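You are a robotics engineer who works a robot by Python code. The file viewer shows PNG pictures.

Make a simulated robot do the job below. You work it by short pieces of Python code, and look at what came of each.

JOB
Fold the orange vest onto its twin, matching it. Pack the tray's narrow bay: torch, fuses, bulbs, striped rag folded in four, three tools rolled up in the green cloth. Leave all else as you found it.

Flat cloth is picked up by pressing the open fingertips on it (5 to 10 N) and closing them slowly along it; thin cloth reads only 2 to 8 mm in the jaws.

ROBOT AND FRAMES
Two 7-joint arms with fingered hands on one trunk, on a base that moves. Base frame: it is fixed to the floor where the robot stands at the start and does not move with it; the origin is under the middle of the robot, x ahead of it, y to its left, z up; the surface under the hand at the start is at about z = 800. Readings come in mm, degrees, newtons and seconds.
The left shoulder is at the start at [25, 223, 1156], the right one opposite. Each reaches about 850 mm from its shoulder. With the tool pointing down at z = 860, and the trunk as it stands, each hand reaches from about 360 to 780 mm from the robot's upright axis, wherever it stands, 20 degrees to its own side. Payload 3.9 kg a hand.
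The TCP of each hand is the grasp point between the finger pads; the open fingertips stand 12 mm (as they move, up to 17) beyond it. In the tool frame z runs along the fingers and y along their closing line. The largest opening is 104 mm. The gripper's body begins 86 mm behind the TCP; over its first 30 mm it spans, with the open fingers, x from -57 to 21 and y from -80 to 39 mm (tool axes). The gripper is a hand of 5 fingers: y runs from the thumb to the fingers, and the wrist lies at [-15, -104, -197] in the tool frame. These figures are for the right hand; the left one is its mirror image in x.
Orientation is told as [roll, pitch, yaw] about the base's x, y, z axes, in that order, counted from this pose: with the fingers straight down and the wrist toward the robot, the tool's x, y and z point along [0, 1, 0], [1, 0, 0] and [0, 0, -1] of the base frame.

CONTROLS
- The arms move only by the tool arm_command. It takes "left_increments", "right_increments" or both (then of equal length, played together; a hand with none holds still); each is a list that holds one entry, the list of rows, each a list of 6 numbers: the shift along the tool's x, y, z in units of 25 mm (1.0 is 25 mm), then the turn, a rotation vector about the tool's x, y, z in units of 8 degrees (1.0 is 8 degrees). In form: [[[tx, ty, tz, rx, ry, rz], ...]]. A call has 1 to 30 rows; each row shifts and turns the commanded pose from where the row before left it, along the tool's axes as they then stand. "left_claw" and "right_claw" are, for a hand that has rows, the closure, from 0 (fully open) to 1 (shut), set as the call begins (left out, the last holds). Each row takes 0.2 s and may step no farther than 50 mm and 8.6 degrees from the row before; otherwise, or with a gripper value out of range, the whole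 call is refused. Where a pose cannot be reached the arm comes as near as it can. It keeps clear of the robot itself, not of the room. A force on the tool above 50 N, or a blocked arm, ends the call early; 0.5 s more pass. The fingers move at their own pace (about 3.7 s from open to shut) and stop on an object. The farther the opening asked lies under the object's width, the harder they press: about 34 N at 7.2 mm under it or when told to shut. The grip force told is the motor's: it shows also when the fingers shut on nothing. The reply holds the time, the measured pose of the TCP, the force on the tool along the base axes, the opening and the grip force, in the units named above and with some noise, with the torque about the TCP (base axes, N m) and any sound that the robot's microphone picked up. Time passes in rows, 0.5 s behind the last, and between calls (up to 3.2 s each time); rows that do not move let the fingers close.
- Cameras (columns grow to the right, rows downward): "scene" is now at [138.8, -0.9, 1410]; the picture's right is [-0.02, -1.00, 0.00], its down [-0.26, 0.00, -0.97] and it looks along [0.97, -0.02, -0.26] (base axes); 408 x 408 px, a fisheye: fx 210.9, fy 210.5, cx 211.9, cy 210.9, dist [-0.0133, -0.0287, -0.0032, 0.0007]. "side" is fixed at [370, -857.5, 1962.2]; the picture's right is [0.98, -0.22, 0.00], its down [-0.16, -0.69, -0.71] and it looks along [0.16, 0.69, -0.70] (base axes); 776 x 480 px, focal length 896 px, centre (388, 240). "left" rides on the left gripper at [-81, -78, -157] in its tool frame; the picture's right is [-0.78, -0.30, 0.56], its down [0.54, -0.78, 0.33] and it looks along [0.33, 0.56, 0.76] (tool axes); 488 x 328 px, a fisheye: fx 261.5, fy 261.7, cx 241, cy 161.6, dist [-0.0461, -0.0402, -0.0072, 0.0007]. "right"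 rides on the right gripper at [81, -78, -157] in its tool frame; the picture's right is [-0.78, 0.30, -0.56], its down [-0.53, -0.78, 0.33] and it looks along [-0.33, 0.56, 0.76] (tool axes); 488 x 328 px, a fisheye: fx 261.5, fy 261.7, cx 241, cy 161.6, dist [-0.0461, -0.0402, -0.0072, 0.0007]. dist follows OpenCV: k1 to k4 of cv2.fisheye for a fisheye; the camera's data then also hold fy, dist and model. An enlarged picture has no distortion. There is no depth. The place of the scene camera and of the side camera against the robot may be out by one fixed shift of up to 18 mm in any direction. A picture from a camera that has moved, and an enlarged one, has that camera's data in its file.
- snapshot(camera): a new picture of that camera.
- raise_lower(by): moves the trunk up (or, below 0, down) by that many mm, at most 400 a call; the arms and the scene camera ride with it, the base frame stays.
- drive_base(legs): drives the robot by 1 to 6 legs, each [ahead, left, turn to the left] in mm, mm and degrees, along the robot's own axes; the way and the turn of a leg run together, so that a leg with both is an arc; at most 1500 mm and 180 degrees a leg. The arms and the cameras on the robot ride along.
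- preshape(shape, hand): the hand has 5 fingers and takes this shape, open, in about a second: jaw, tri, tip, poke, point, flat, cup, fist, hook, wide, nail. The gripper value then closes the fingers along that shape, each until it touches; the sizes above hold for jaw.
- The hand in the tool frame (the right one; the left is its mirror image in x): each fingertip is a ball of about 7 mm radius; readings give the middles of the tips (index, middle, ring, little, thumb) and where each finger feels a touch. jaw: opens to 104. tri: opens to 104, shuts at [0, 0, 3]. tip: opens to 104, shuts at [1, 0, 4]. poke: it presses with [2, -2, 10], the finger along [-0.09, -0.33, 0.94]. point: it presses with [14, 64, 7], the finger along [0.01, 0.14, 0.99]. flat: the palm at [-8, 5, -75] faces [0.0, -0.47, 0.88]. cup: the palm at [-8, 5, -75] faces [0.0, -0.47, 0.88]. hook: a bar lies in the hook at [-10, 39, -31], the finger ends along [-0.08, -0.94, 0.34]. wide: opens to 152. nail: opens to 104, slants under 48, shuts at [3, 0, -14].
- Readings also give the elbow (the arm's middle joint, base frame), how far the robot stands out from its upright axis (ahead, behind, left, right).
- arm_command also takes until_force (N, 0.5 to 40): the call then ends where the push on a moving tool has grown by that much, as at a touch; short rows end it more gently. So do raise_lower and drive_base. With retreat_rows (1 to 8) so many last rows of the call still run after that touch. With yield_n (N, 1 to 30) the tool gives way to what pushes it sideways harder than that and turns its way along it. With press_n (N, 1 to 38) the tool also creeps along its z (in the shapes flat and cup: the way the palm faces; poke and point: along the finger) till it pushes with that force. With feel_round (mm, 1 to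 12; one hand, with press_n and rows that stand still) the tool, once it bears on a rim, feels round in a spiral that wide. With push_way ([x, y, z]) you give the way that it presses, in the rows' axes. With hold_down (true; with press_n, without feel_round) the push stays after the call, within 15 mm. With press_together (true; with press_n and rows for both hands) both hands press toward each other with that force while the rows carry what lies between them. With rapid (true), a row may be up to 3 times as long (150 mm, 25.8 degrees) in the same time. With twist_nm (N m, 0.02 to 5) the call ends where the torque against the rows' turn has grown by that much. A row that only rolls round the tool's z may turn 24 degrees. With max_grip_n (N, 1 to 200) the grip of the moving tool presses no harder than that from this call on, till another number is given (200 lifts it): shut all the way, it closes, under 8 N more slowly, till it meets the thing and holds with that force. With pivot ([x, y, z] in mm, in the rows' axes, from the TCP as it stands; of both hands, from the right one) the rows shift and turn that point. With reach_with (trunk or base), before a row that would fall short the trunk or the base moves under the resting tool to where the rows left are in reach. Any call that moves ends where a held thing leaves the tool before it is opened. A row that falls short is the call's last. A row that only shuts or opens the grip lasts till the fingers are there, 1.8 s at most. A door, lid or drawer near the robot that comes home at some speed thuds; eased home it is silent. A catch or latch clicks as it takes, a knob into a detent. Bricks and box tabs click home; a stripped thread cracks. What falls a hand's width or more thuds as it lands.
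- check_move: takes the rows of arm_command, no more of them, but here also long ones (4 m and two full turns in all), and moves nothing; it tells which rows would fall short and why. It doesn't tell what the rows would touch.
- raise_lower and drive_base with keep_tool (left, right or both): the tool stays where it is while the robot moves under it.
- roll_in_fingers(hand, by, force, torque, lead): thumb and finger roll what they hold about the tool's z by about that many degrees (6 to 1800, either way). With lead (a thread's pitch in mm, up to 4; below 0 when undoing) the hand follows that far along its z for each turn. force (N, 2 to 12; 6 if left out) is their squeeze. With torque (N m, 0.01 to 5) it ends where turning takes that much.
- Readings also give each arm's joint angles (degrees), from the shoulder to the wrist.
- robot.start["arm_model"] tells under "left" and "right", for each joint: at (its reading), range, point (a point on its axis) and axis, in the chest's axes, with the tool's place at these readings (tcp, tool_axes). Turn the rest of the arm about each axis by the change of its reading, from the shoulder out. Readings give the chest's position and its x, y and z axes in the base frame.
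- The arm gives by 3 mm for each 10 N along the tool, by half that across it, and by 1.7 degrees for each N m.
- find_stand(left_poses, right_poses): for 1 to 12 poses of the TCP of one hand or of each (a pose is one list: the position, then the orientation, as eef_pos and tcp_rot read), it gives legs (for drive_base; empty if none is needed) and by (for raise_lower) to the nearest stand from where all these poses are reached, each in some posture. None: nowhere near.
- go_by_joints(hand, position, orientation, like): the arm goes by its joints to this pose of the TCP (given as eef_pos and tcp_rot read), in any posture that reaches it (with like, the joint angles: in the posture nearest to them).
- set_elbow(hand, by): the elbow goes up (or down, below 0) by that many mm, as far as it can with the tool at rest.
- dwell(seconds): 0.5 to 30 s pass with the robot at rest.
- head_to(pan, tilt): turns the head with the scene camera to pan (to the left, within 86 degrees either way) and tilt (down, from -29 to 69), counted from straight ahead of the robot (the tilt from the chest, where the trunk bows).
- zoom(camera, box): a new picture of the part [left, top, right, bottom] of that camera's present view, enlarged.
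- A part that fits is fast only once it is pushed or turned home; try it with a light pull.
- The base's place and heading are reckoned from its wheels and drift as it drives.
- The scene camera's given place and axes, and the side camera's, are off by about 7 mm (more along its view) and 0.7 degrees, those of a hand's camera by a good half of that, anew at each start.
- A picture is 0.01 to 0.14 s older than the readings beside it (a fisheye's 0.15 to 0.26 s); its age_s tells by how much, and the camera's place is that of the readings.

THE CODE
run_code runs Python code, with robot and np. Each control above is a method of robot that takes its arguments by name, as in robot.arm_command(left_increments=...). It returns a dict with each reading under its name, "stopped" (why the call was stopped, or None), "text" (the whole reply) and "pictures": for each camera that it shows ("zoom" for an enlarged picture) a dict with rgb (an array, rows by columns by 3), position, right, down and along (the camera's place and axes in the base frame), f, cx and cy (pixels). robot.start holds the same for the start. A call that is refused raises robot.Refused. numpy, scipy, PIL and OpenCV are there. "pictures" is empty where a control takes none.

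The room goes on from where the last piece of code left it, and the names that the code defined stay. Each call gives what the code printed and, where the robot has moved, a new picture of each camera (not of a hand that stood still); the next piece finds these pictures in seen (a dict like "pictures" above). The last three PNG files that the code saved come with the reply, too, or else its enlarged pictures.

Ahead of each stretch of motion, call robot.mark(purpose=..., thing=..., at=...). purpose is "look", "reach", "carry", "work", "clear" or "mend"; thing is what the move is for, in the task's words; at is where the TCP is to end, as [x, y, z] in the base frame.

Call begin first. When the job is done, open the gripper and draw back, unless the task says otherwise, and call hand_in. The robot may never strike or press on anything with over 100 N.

Request:
begin()

```text
The code runs in /workdir/runs/start0.
t: 0.0
left_eef_pos: [463.8, 416.0, 982.4]
left_tcp_rot: [0.1, 0.1, 0.0]
left_wrist_force: [0.0, 0.0, 0.0]
left_moment: [0.0, 0.0, 0.0]
left_gripper_width: 103.5
left_grip_force: 0.0
left_shape: jaw
left_fingertips: [[-6.0, 58.1, 3.0], [11.4, 58.5, 4.5], [27.8, 60.0, 0.0], [43.1, 57.0, -19.5], [0.1, -58.8, 2.7]]
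left_joint angles: [30.1, 49.4, 6.7, 110.4, 50.3, -98.4, 11.1]
left_elbow: [139.0, 473.0, 977.0]
right_eef_pos: [459.8, -75.1, 930.5]
right_tcp_rot: [-0.1, 0.1, 0.0]
right_wrist_force: [0.0, 0.0, 0.0]
right_moment: [0.0, 0.0, 0.0]
right_gripper_width: 103.7
right_grip_force: 0.0
right_shape: jaw
right_fingertips: [[5.8, 57.9, 2.0], [-11.0, 58.8, 3.4], [-27.8, 59.1, -0.5], [-43.4, 57.4, -19.5], [0.2, -59.4, 1.6]]
right_joint angles: [69.5, 31.1, -68.9, 118.8, 38.9, -98.4, 73.5]
right_elbow: [294.0, -377.0, 1047.0]
trunk travel left (down, up): [-272.0, 119.0]
robot x, y, heading: [0.9, 1.1, -0.1]
stands out: [540.0, 380.0, 550.0, 450.0]
chest position: [-13.6, 1.4, 1157.6]
chest axes: [[0.9986, -0.0001, -0.0534], [0.0, 1.0, -0.0012], [0.0534, 0.0012, 0.9986]]
head pan, tilt: [-1.2, 12.1]
at 0 s; pictures: scene, right, left, side
```

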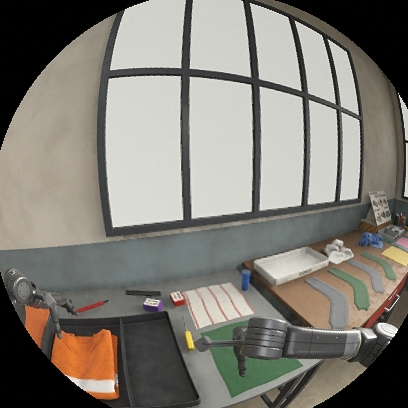

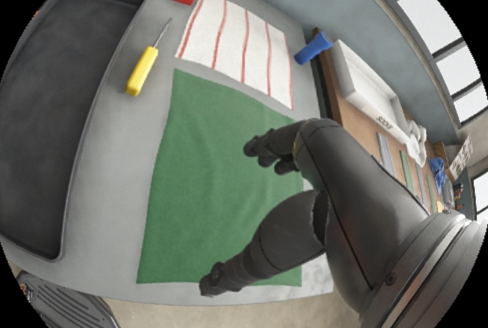

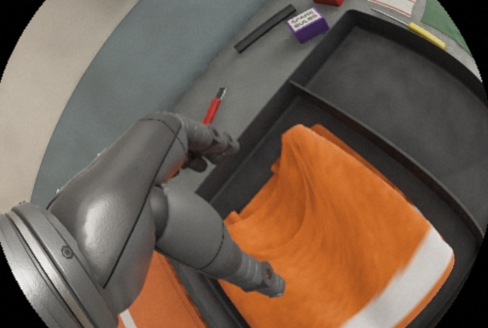

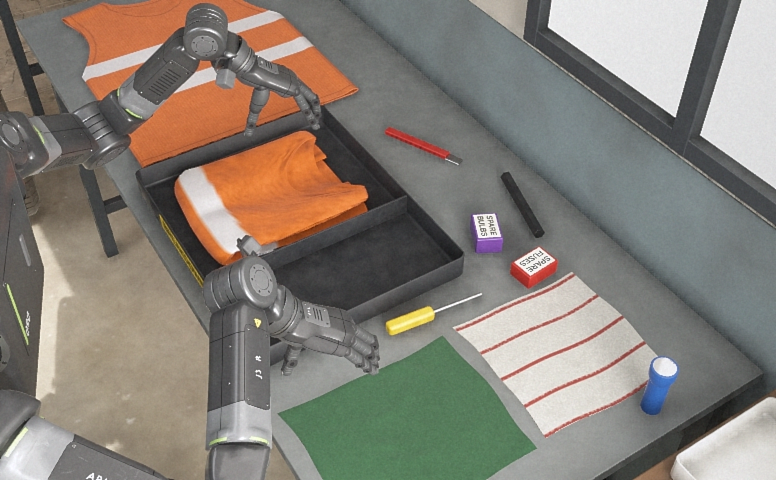

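```python
from PIL import Image
import cv2, json
print(robot.start.keys())
for k,v in robot.start['pictures'].items():
    print(k,{a:(b if a!='rgb' else b.shape) for a,b in v.items()})
print(robot.start['arm_model'])
z1=robot.zoom(camera='side',box=[0,0,388,240])
z2=robot.zoom(camera='side',box=[130,90,480,330])
z3=robot.zoom(camera='side',box=[360,100,720,340])
for z in (z1,z2,z3):
    v=z['pictures']['zoom']
    print({a:(b if a!='rgb' else b.shape) for a,b in v.items()})
```

```text
dict_keys(['stopped', 'text', 't', 'left_eef_pos', 'left_tcp_rot', 'left_wrist_force', 'left_moment', 'left_gripper_width', 'left_grip_force', 'left_shape', 'left_fingertips', 'left_joint angles', 'left_elbow', 'right_eef_pos', 'right_tcp_rot', 'right_wrist_force', 'right_moment', 'right_gripper_width', 'right_grip_force', 'right_shape', 'right_fingertips', 'right_joint angles', 'right_elbow', 'trunk travel left (down, up)', 'robot x, y, heading', 'stands out', 'chest position', 'chest axes', 'head pan, tilt', 'pictures', 'arm_model'])
scene {'position': array([ 1.388e+02, -9.000e-01,  1.410e+03]), 'right': array([-0.0209, -0.9998,  0.0023]), 'down': array([-0.2609,  0.0032, -0.9654]), 'along': array([ 0.9651, -0.0208, -0.2609]), 'f': 210.9, 'cx': 211.9, 'cy': 210.9, 'fy': 210.5, 'dist': array([-0.0133, -0.0287, -0.0032,  0.0007]), 'model': 'fisheye', 'age_s': 0.205, 'rgb': (408, 408, 3)}
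right {'position': array([ 381.8,    7.2, 1087.6]), 'right': array([ 0.2963, -0.7751,  0.5581]), 'down': array([-0.7769, -0.5354, -0.3312]), 'along': array([ 0.5555, -0.3354, -0.7608]), 'f': 261.5, 'cx': 241.0, 'cy': 161.6, 'fy': 261.7, 'dist': array([-0.0461, -0.0402, -0.0072,  0.0007]), 'model': 'fisheye', 'age_s': 0.19, 'rgb': (328, 488, 3)}
left {'position': array([ 386.1,  334.4, 1139.7]), 'right': array([-0.2971, -0.7751, -0.5575]), 'down': array([-0.7767,  0.5358, -0.331 ]), 'along': array([ 0.5554,  0.3347, -0.7613]), 'f': 261.5, 'cx': 241.0, 'cy': 161.6, 'fy': 261.7, 'dist': array([-0.0461, -0.0402, -0.0072,  0.0007]), 'model': 'fisheye', 'age_s': 0.189, 'rgb': (328, 488, 3)}
side {'position': array([ 370. , -857.5, 1962.2]), 'right': array([ 0.9751, -0.2218,  0.    ]), 'down': array([-0.1562, -0.6867, -0.7099]), 'along': array([ 0.1575,  0.6922, -0.7043]), 'f': 895.7, 'cx': 388.0, 'cy': 240.0, 'age_s': 0.115, 'rgb': (480, 776, 3)}
{'left': {'at': [30.12, 49.37, 6.67, 110.4, 50.32, -98.43, 11.15], 'range': [[-66.0, 170.0], [-23.0, 147.0], [-147.0, 147.0], [2.0, 144.0], [-164.0, 164.0], [-115.0, 115.0], [-172.0, 172.0]], 'point': [[38.8, 152.2, 0.8], [38.8, 221.7, 0.8], [71.0, 296.3, -54.4], [162.3, 472.0, -171.8], [236.9, 468.0, -107.1], [370.4, 428.0, 44.1], [405.8, 428.1, 1.9]], 'axis': [[0.0001, -1.0, -0.0012], [0.8645, -0.0005, 0.5027], [-0.3273, -0.7596, 0.562], [0.4793, -0.6461, -0.594], [-0.6491, 0.1945, -0.7354], [-0.1486, -0.9806, -0.1282], [-0.6428, -0.0027, 0.766]], 'slides': [False, False, False, False, False, False, False], 'tcp': [485.0, 413.7, -147.5], 'tool_axes': [[0.0005, 1.0, 0.004], [0.9986, -0.0007, 0.0524], [0.0524, 0.0039, -0.9986]]}, 'right': {'at': [69.49, 31.15, -68.86, 118.78, 38.95, -98.44, 73.51], 'range': [[-66.0, 170.0], [-23.0, 147.0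], [-147.0, 147.0], [2.0, 144.0], [-164.0, 164.0], [-115.0, 115.0], [-172.0, 172.0]], 'point': [[38.8, -154.9, 0.4], [38.8, -224.4, 0.3], [117.6, -275.2, -29.1], [313.1, -377.8, -94.4], [344.4, -287.4, -69.6], [369.1, -92.4, -9.3], [404.5, -92.3, -51.4]], 'axis': [[0.0001, -1.0, -0.0012], [-0.3493, 0.0011, -0.937], [0.802, -0.5168, -0.2996], [0.1511, -0.3097, 0.9388], [0.1205, 0.9483, 0.2935], [0.7343, -0.2841, 0.6166], [0.6432, 0.0005, -0.7657]], 'slides': [False, False, False, False, False, False, False], 'tcp': [483.9, -77.2, -200.7], 'tool_axes': [[-0.0001, 1.0, 0.0006], [0.9986, 0.0001, 0.0528], [0.0528, 0.0006, -0.9986]]}}
{'position': array([ 370. , -857.5, 1962.2]), 'right': array([ 0.9751, -0.2218,  0.    ]), 'down': array([-0.1562, -0.6867, -0.7099]), 'along': array([ 0.1575,  0.6922, -0.7043]), 'f': 1791.4, 'cx': 776.0, 'cy': 480.0, 'age_s': 0.115, 'rgb': (480, 776, 3)}
{'position': array([ 370. , -857.5, 1962.2]), 'right': array([ 0.9751, -0.2218,  0.    ]), 'down': array([-0.1562, -0.6867, -0.7099]), 'along': array([ 0.1575,  0.6922, -0.7043]), 'f': 1791.4, 'cx': 554.0, 'cy': 300.0, 'age_s': 0.115, 'rgb': (480, 776, 3)}
{'position': array([ 370. , -857.5, 1962.2]), 'right': array([ 0.9751, -0.2218,  0.    ]), 'down': array([-0.1562, -0.6867, -0.7099]), 'along': array([ 0.1575,  0.6922, -0.7043]), 'f': 1791.4, 'cx': 84.0, 'cy': 280.0, 'age_s': 0.115, 'rgb': (480, 776, 3)}
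at 0 s; pictures: 002_zoom.png, 003_zoom.png, 004_zoom.png
```

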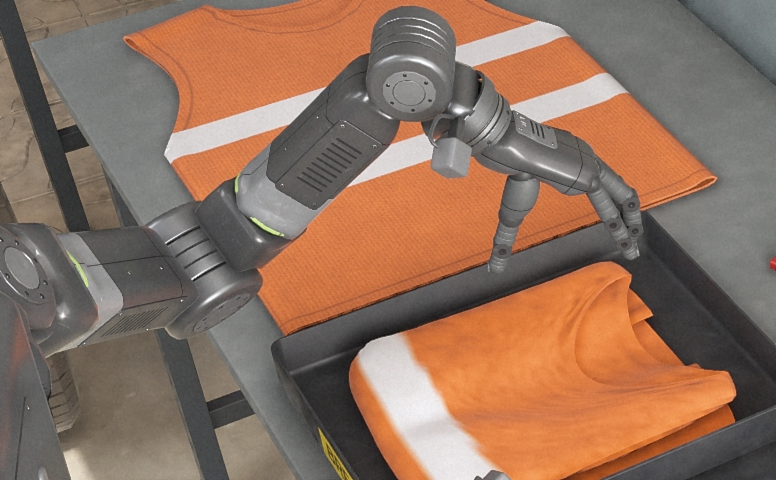

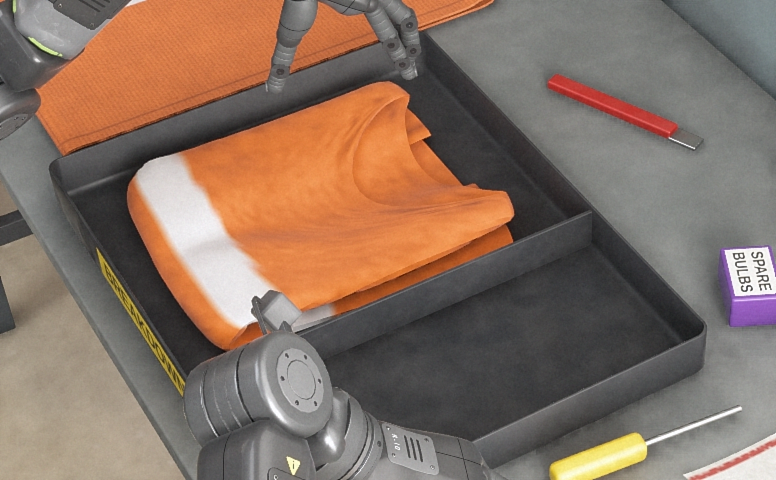

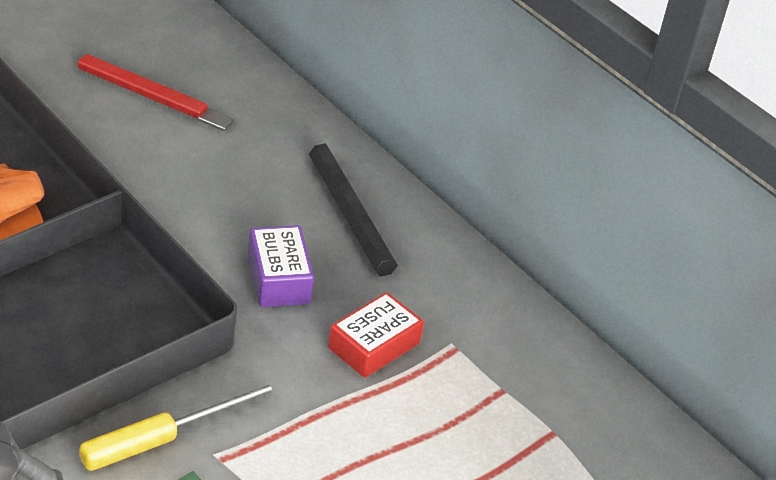

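```python
z1=robot.zoom(camera='side',box=[250,240,640,480])
z2=robot.zoom(camera='side',box=[520,260,776,440])
z3=robot.zoom(camera='side',box=[160,115,390,275])
```

```text
at 0 s; pictures: 005_zoom.png, 006_zoom.png, 007_zoom.png
```

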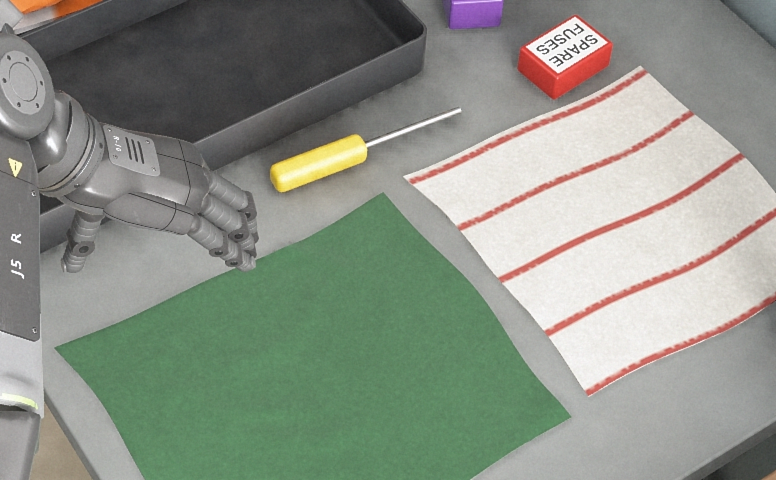

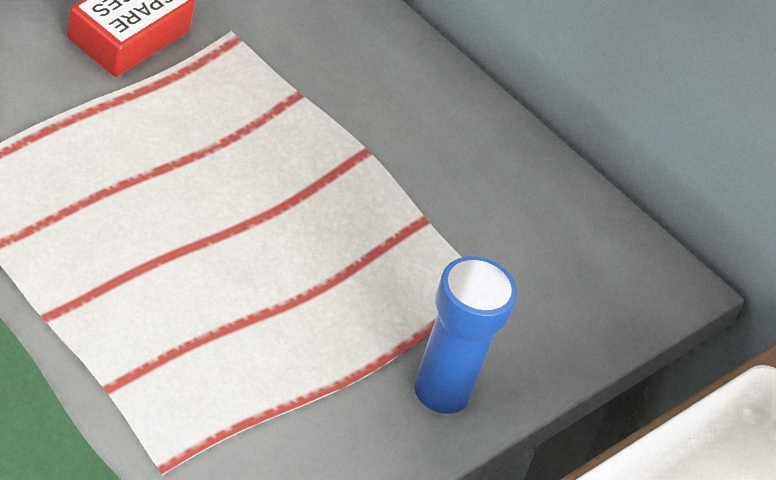

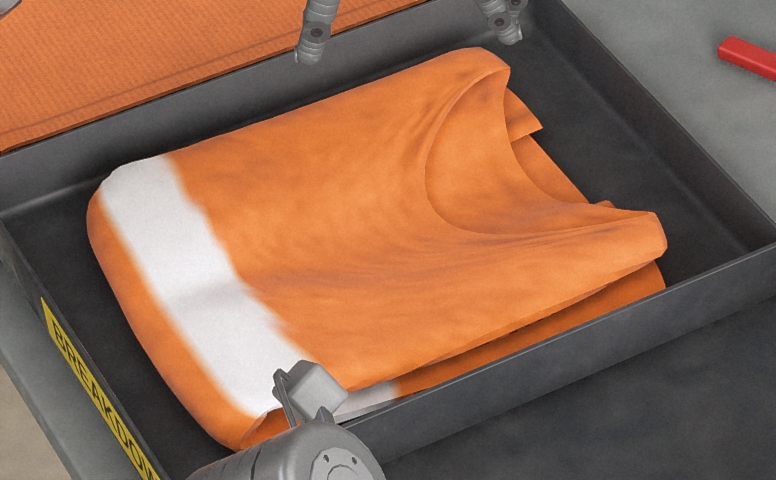

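```python
from scipy.spatial.transform import Rotation as Rot
def ray(p,u,v):
    fy=p.get('fy',p['f'])
    x=(u-p['cx'])/p['f']; y=(v-p['cy'])/fy
    if p.get('model')=='fisheye':
        td=np.hypot(x,y); k=p['dist']; t=td
        for _ in range(20):
            t=t-(t*(1+k[0]*t**2+k[1]*t**4+k[2]*t**6+k[3]*t**8)-td)/(1+3*k[0]*t**2+5*k[1]*t**4+7*k[2]*t**6+9*k[3]*t**8)
        s=np.sin(t)/max(td,1e-9); d=np.array([x*s,y*s,np.cos(t)])
    else: d=np.array([x,y,1.])
    w=d[0]*np.array(p['right'])+d[1]*np.array(p['down'])+d[2]*np.array(p['along'])
    return w/np.linalg.norm(w)
def hit(p,u,v,z=800):
    d=ray(p,u,v); o=np.array(p['position']); return o+d*(z-o[2])/d[2]
def proj(p,P):
    P=np.asarray(P,float)-np.array(p['position'])
    x=P@np.array(p['right']); y=P@np.array(p['down']); z=P@np.array(p['along'])
    fy=p.get('fy',p['f'])
    if p.get('model')=='fisheye':
        r=np.hypot(x,y); t=np.arctan2(r,z); k=p['dist']
        td=t*(1+k[0]*t**2+k[1]*t**4+k[2]*t**6+k[3]*t**8)
        s=td/np.maximum(r,1e-9); u=p['cx']+p['f']*x*s; v=p['cy']+fy*y*s
        bad=t>1.35
    else:
        u=p['cx']+p['f']*x/z; v=p['cy']+fy*y/z; bad=z<=0
    u=np.where(bad,-1000,u); v=np.where(bad,-1000,v)
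    return np.stack([u,v],-1)
def ortho(p,xr,yr,z=800,s=1.0,grid=50,name=None):
    # picture: up = +x, left = +y
    xs=np.arange(xr[1],xr[0],-1/s); ys=np.arange(yr[1],yr[0],-1/s)
    X,Y=np.meshgrid(xs,ys,indexing='ij')
    uv=proj(p,np.stack([X,Y,np.full_like(X,z)],-1)).astype(np.float32)
    im=cv2.remap(np.ascontiguousarray(p['rgb']),uv[...,0]-.5,uv[...,1]-.5,cv2.INTER_CUBIC)
    if grid:
        ov=im.copy()
        for x in range(int(np.ceil(xr[0]/grid))*grid,int(xr[1])+1,grid):
            r=int(round((xr[1]-x)*s)); cv2.line(ov,(0,r),(im.shape[1],r),(0,255,255),1)
        for y in range(int(np.ceil(yr[0]/grid))*grid,int(yr[1])+1,grid):
            c=int(round((yr[1]-y)*s)); cv2.line(ov,(c,0),(c,im.shape[0]),(0,255,255),1)
        im=cv2.addWeighted(ov,0.3,im,0.7,0)
        for x in range(int(np.ceil(xr[0]/grid))*grid,int(xr[1])+1,grid):
            r=int(round((xr[1]-x)*s)); cv2.putText(im,str(x),(2,r-2),0,0.38,(255,255,0),1)
        for y in range(int(np.ceil(yr[0]/grid))*grid,int(yr[1])+1,grid):
            c=int(round((yr[1]-y)*s)); cv2.putText(im,str(y),(c+2,12),0,0.38,(255,255,0),1)
    if name: Image.fromarray(im).save(name)
    return im
def tri(*obs):
    A=np.zeros((3,3)); b=np.zeros(3)
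    for p,u,v in obs:
        d=ray(p,u,v); M=np.eye(3)-np.outer(d,d); A+=M; b+=M@np.array(p['position'])
    X=np.linalg.solve(A,b)
    err=[np.linalg.norm(np.cross(ray(p,u,v),X-np.array(p['position']))) for p,u,v in obs]
    return X,np.round(err,1)
np.set_printoptions(precision=1,suppress=True)
S0=robot.start['pictures']
ortho(S0['side'],(200,1100),(-500,1300),s=0.8,grid=100,name='o.png');
```

```text
at 0 s; pictures: o.png
```

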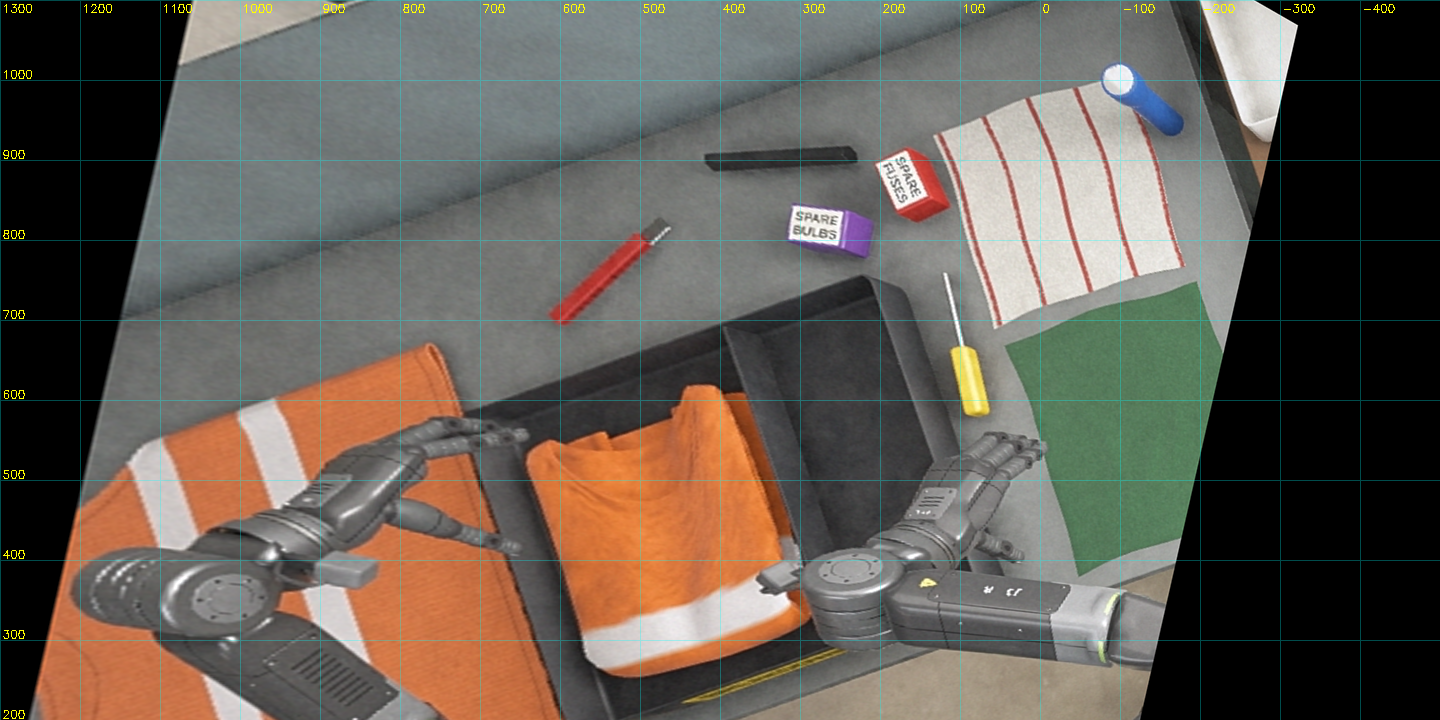

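```python
robot.mark(purpose='look',thing='orange vest and its twin',at=[464,416,982])
r=robot.head_to(pan=35,tilt=48)
print(r['text'])
H1=r['pictures'].get('scene') or robot.snapshot(camera='scene')['pictures']['scene']
z=robot.zoom(camera='scene',box=[20,60,250,290])
z2=robot.zoom(camera='scene',box=[150,100,400,350])
```

```text
t: 1.4
left_eef_pos: [463.8, 416.0, 983.0]
left_tcp_rot: [0.0, 0.2, 0.0]
left_wrist_force: [0.1, -0.2, 0.0]
left_moment: [0.02, 0.02, 0.01]
left_gripper_width: 103.5
left_grip_force: 0.1
left_shape: jaw
left_fingertips: [[-6.0, 58.1, 3.0], [11.4, 58.5, 4.5], [27.8, 60.0, 0.0], [43.1, 57.0, -19.5], [0.1, -58.8, 2.7]]
left_joint angles: [30.3, 49.4, 6.6, 110.3, 50.4, -98.5, 11.2]
left_elbow: [140.0, 473.0, 977.0]
right_eef_pos: [459.7, -75.1, 930.5]
right_tcp_rot: [-0.2, 0.1, 0.0]
right_wrist_force: [-0.1, 0.0, 0.1]
right_moment: [0.01, 0.0, 0.0]
right_gripper_width: 103.7
right_grip_force: 0.0
right_shape: jaw
right_fingertips: [[5.8, 57.9, 2.0], [-11.0, 58.8, 3.4], [-27.8, 59.1, -0.5], [-43.4, 57.4, -19.5], [0.2, -59.4, 1.6]]
right_joint angles: [69.5, 31.1, -68.9, 118.8, 39.0, -98.5, 73.5]
right_elbow: [294.0, -376.0, 1047.0]
trunk travel left (down, up): [-272.0, 119.0]
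robot x, y, heading: [0.9, 1.1, -0.1]
stands out: [540.0, 380.0, 550.0, 450.0]
chest position: [-13.7, 1.4, 1157.6]
chest axes: [[0.9986, -0.0001, -0.0534], [0.0, 1.0, -0.0012], [0.0534, 0.0012, 0.9986]]
head pan, tilt: [35.0, 47.9]
at 1 s; pictures: scene, side, 010_zoom.png, 011_zoom.png
```

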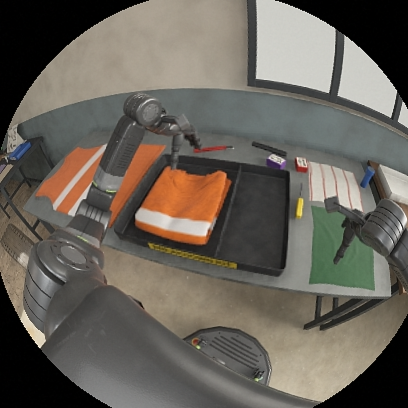

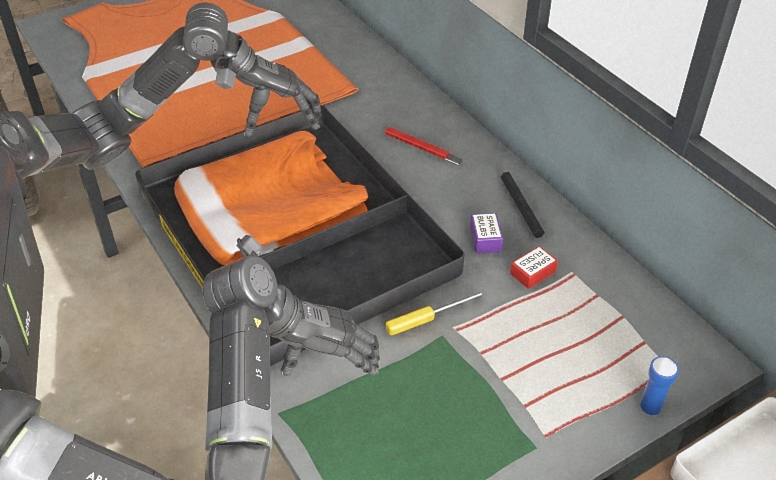

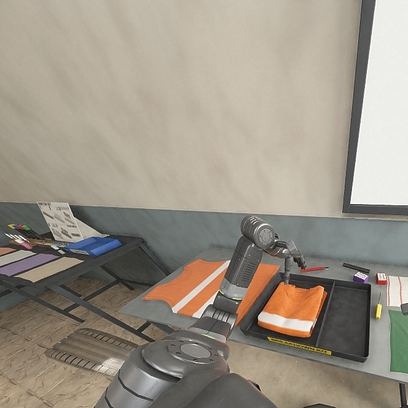

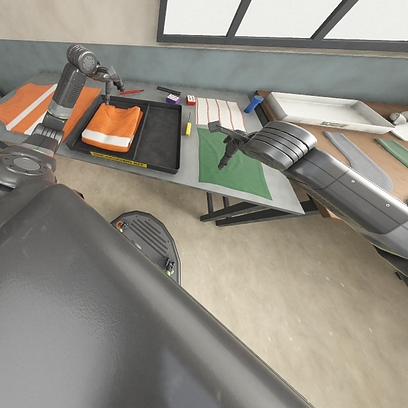

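```python
za=robot.zoom(camera='scene',box=[125,150,245,270])['pictures']['zoom']
zb=robot.zoom(camera='scene',box=[30,120,170,260])['pictures']['zoom']
zc=robot.zoom(camera='scene',box=[240,130,390,280])['pictures']['zoom']
for v in (za,zb,zc): print({a:(b if a!='rgb' else b.shape) for a,b in v.items()})
```

```text
{'position': array([  95.3,   56.9, 1342.5]), 'right': array([ 0.6, -0.8, -0. ]), 'down': array([-0.6, -0.4, -0.6]), 'along': array([ 0.5,  0.4, -0.8]), 'f': 650.5, 'cx': 298.1, 'cy': 206.9, 'age_s': 0.185, 'rgb': (408, 408, 3)}
{'position': array([  95.3,   56.9, 1342.5]), 'right': array([ 0.6, -0.8, -0. ]), 'down': array([-0.6, -0.4, -0.6]), 'along': array([ 0.5,  0.4, -0.8]), 'f': 332.8, 'cx': 475.1, 'cy': 265.2, 'age_s': 0.185, 'rgb': (408, 408, 3)}
{'position': array([  95.3,   56.9, 1342.5]), 'right': array([ 0.6, -0.8, -0. ]), 'down': array([-0.6, -0.4, -0.6]), 'along': array([ 0.5,  0.4, -0.8]), 'f': 345.1, 'cx': -46.6, 'cy': 221.6, 'age_s': 0.185, 'rgb': (408, 408, 3)}
at 1 s; pictures: 013_zoom.png, 014_zoom.png, 015_zoom.png
```

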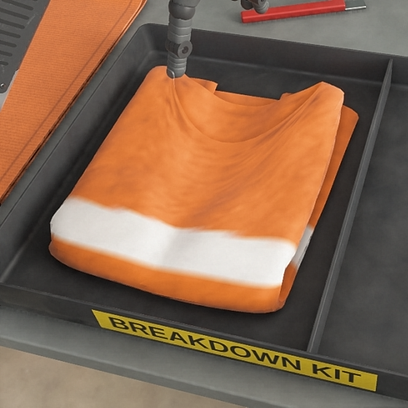

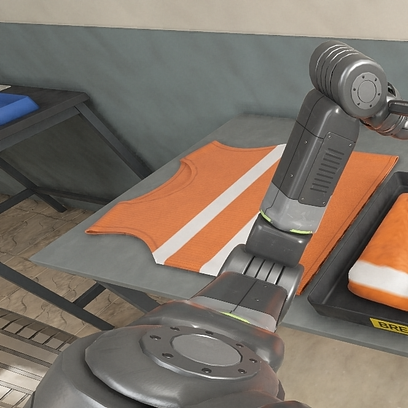

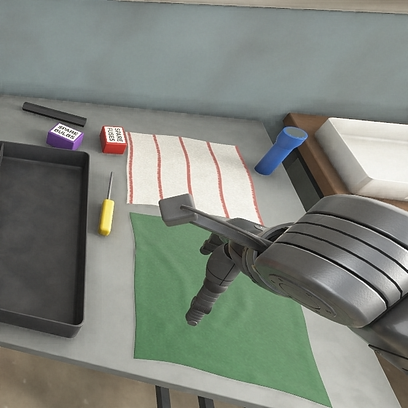

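```python
np.set_printoptions(precision=1,suppress=True)
TH=np.radians(18.5)
def T2B(P):
    P=np.asarray(P,float); c,s=np.cos(TH),np.sin(TH)
    return np.stack([c*P[...,0]-s*P[...,1], s*P[...,0]+c*P[...,1], P[...,2]],-1)
def B2T(P):
    P=np.asarray(P,float); c,s=np.cos(TH),np.sin(TH)
    return np.stack([c*P[...,0]+s*P[...,1], -s*P[...,0]+c*P[...,1], P[...,2]],-1)
def orthoT(p,xr,yr,z=800,s=1.0,grid=50,name=None):
    xs=np.arange(xr[1],xr[0],-1/s); ys=np.arange(yr[1],yr[0],-1/s)
    X,Y=np.meshgrid(xs,ys,indexing='ij')
    uv=proj(p,T2B(np.stack([X,Y,np.full_like(X,z)],-1))).astype(np.float32)
    im=cv2.remap(np.ascontiguousarray(p['rgb']),uv[...,0]-.5,uv[...,1]-.5,cv2.INTER_CUBIC)
    if grid:
        ov=im.copy()
        for x in range(int(np.ceil(xr[0]/grid))*grid,int(xr[1])+1,grid):
            r=int(round((xr[1]-x)*s)); cv2.line(ov,(0,r),(im.shape[1],r),(0,255,255),1)
        for y in range(int(np.ceil(yr[0]/grid))*grid,int(yr[1])+1,grid):
            c=int(round((yr[1]-y)*s)); cv2.line(ov,(c,0),(c,im.shape[0]),(0,255,255),1)
        im=cv2.addWeighted(ov,0.3,im,0.7,0)
        for x in range(int(np.ceil(xr[0]/grid))*grid,int(xr[1])+1,grid):
            r=int(round((xr[1]-x)*s)); cv2.putText(im,str(x),(2,r-2),0,0.38,(255,255,0),1)
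        for y in range(int(np.ceil(yr[0]/grid))*grid,int(yr[1])+1,grid):
            c=int(round((yr[1]-y)*s)); cv2.putText(im,str(y),(c+2,12),0,0.38,(255,255,0),1)
    if name: Image.fromarray(im).save(name)
    return im
orthoT(S0['side'],(300,1050),(-600,1300),s=0.8,grid=100,name='o1.png');
orthoT(H1,(300,1050),(-600,1300),s=0.8,grid=100,name='o2.png');
orthoT(zb,(300,950),(400,1300),s=1.2,grid=100,name='o3.png');
```

```text
at 1 s; pictures: o1.png, o2.png, o3.png
```

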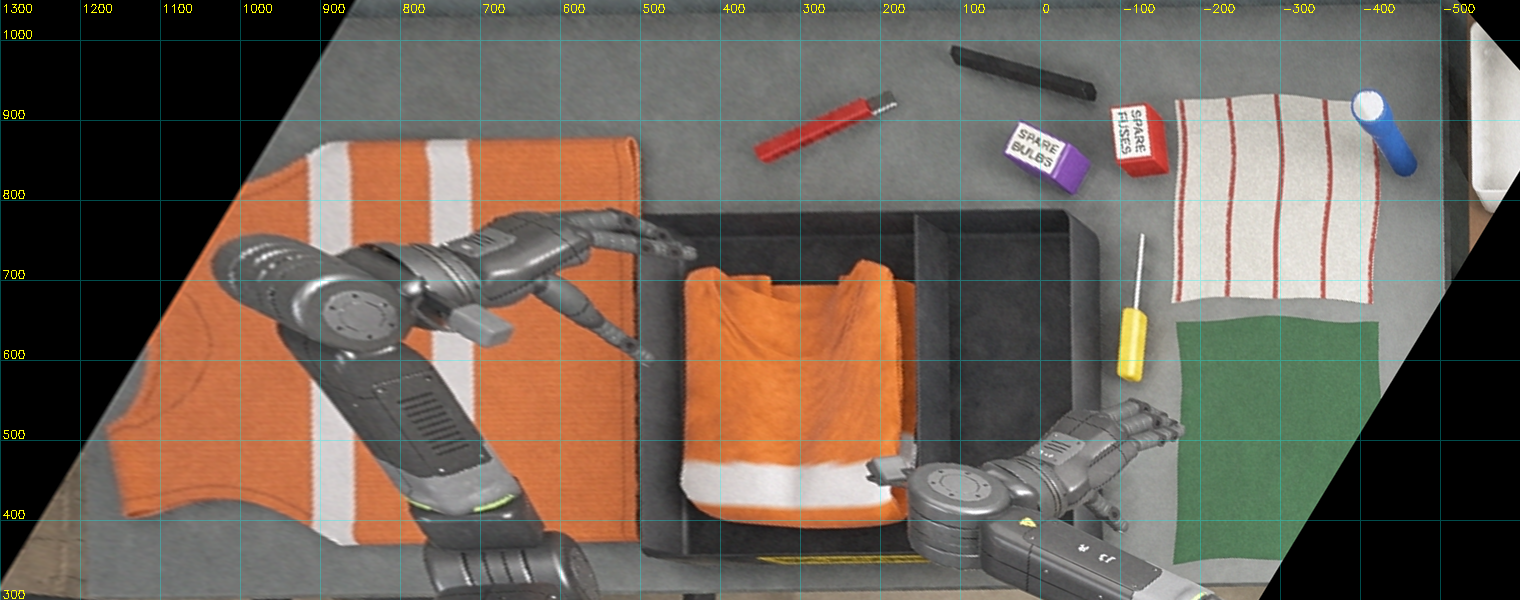

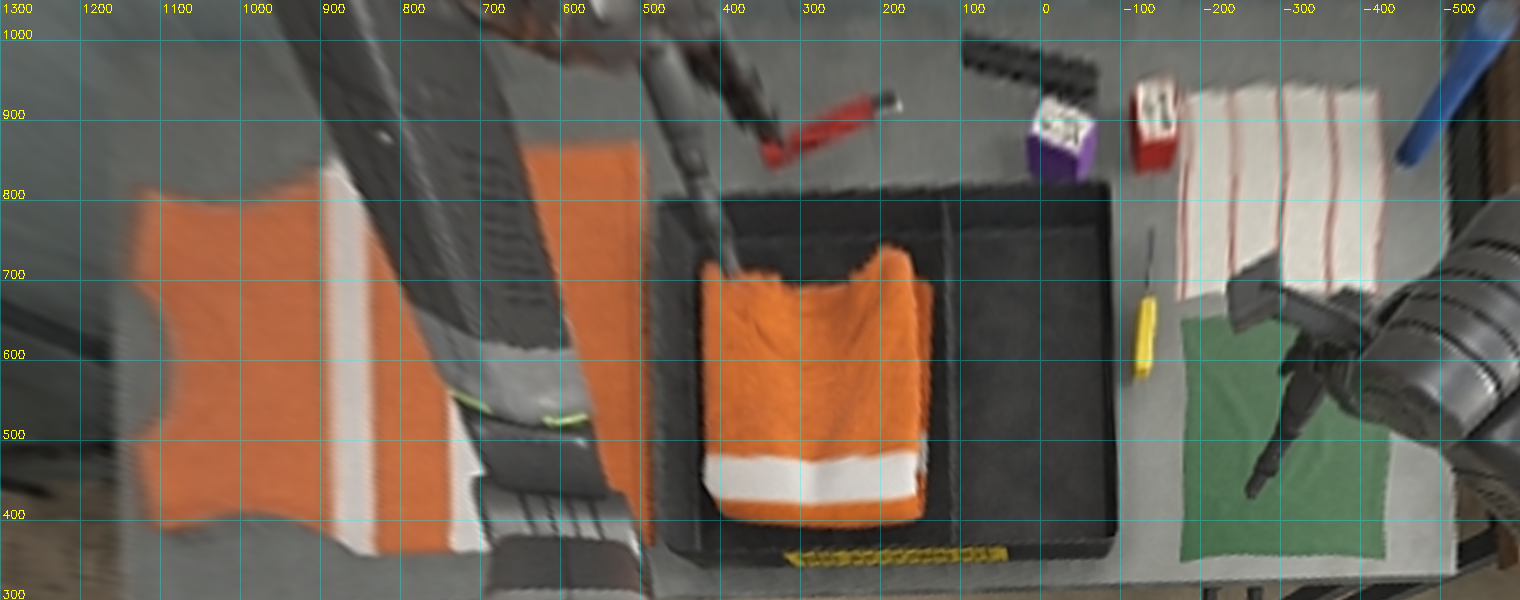

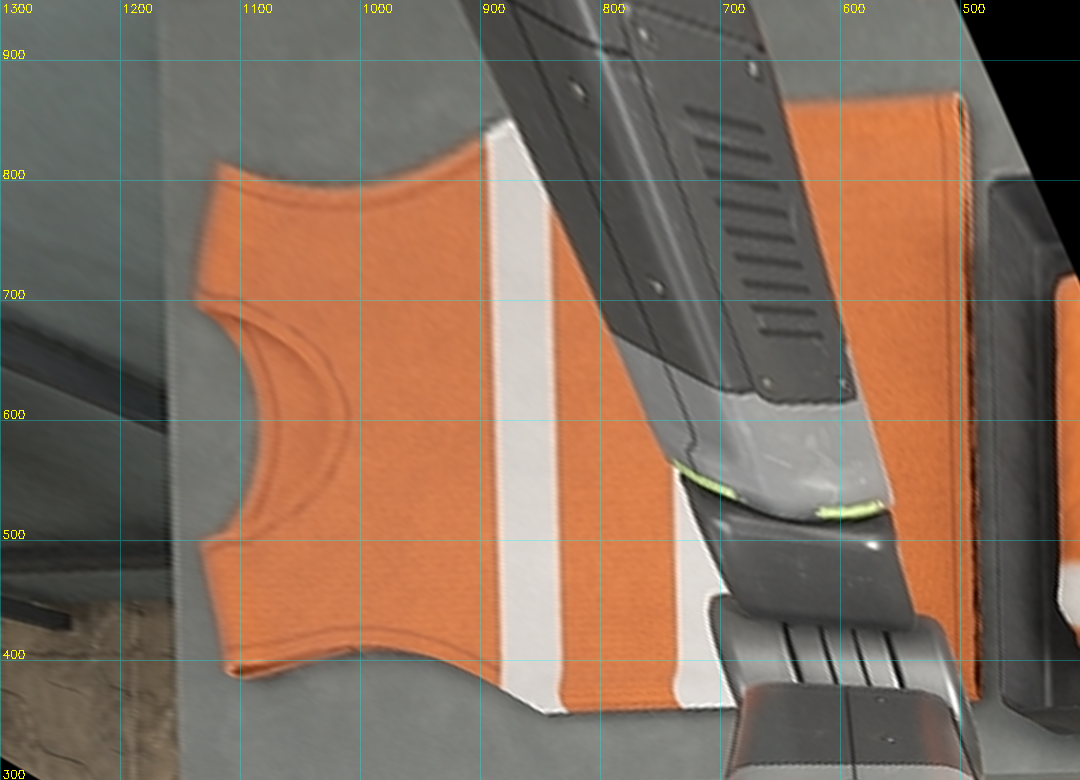

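```python
z1=robot.zoom(camera='side',box=[260,120,390,210])
z2=robot.zoom(camera='side',box=[220,185,380,285])
z3=robot.zoom(camera='left',box=[200,100,400,240])
```

```text
at 1 s; pictures: 016_zoom.png, 017_zoom.png, 018_zoom.png
```

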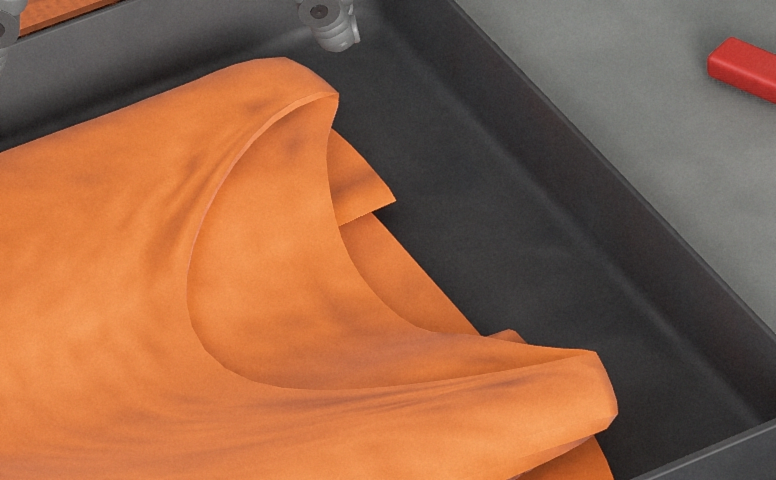

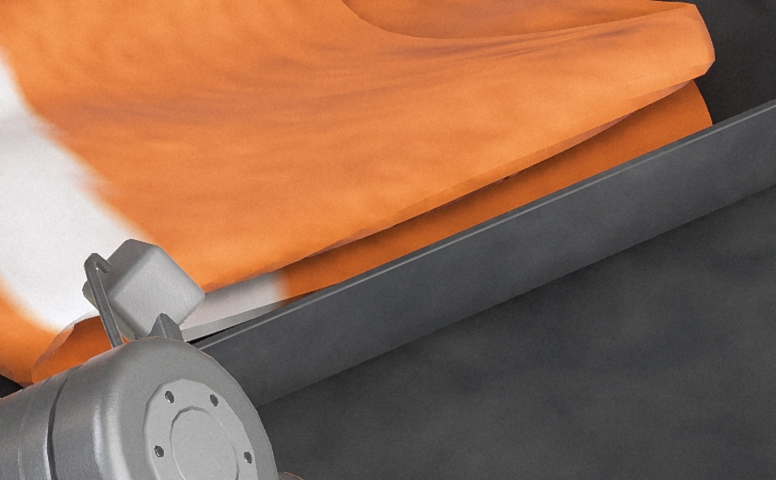

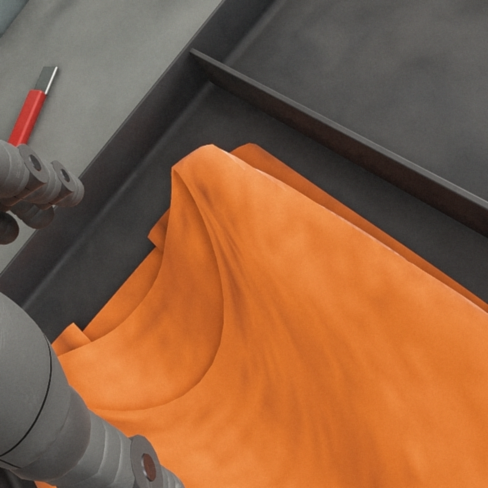

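```python
z1=robot.zoom(camera='scene',box=[160,155,235,230])
z2=robot.zoom(camera='scene',box=[165,190,235,260])
z3=robot.zoom(camera='side',box=[50,0,250,100])
```

```text
at 1 s; pictures: 019_zoom.png, 020_zoom.png, 021_zoom.png
```

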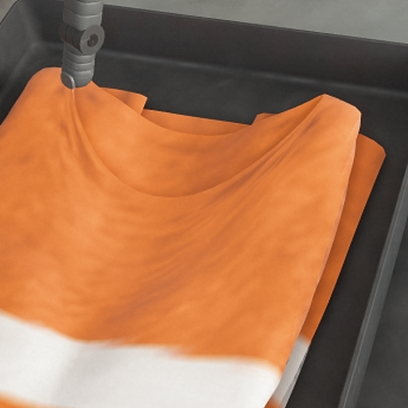

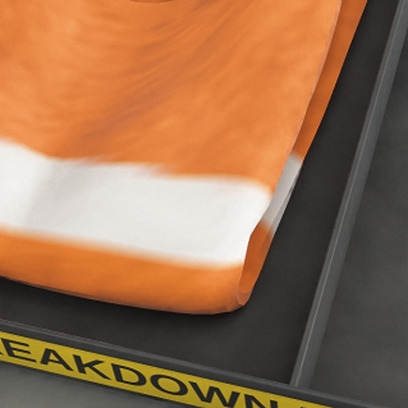

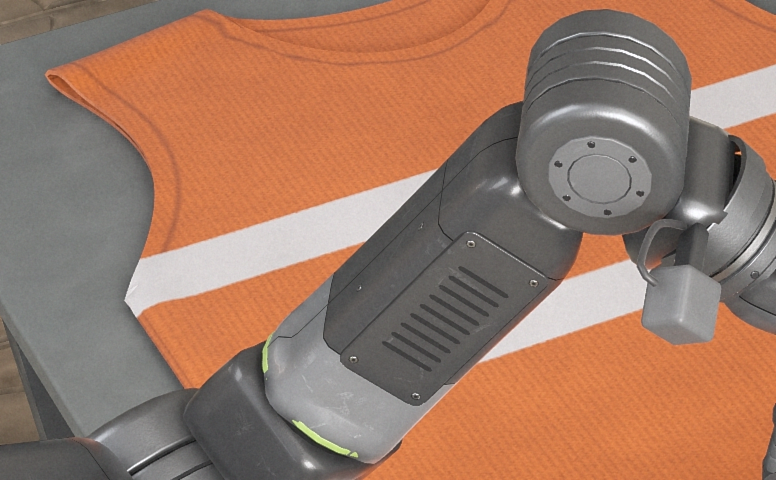

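```python
z1=robot.zoom(camera='side',box=[85,0,185,60])
z2=robot.zoom(camera='scene',box=[35,140,95,200])
z3=robot.zoom(camera='side',box=[290,50,390,112])
```

```text
at 1 s; pictures: 022_zoom.png, 023_zoom.png, 024_zoom.png
```

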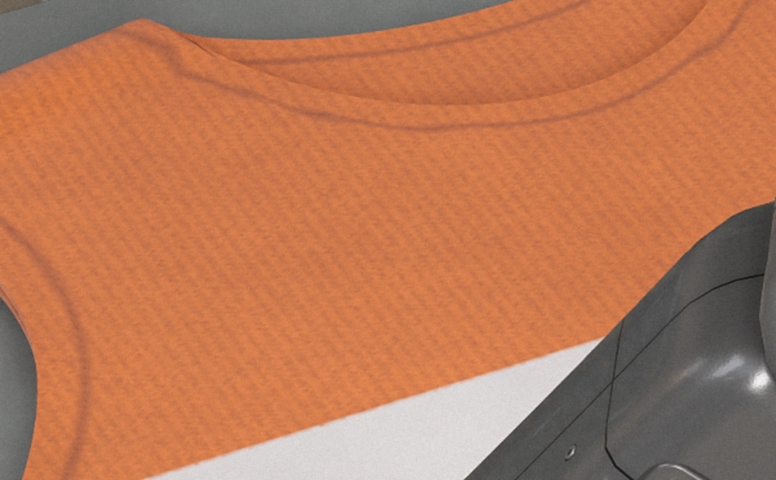

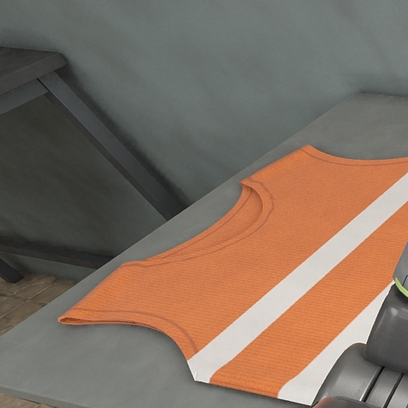

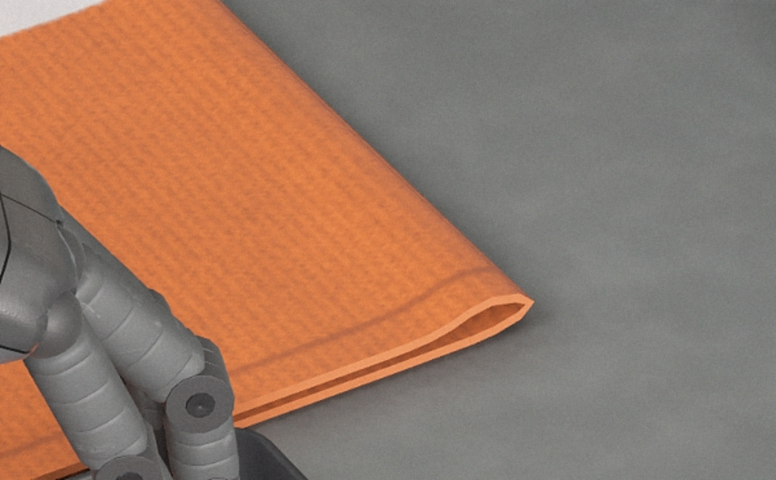

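```python
print(B2T(hit(S0['side'],110,255,0)), B2T(hit(S0['side'],40,110,0)))
orthoT(H1,(-500,1300),(-900,1800),z=0,s=0.5,grid=200,name='o1.png');
orthoT(S0['side'],(-500,1300),(-900,2200),z=0,s=0.45,grid=200,name='o2.png');
z=robot.zoom(camera='side',box=[0,0,200,300])
Image.fromarray(z['pictures']['zoom']['rgb']).save('o3.png')
```

```text
[ 346.5 1145.3    0. ] [ 373.1 1992.5   -0. ]
at 1 s; pictures: o1.png, o2.png, o3.png
```

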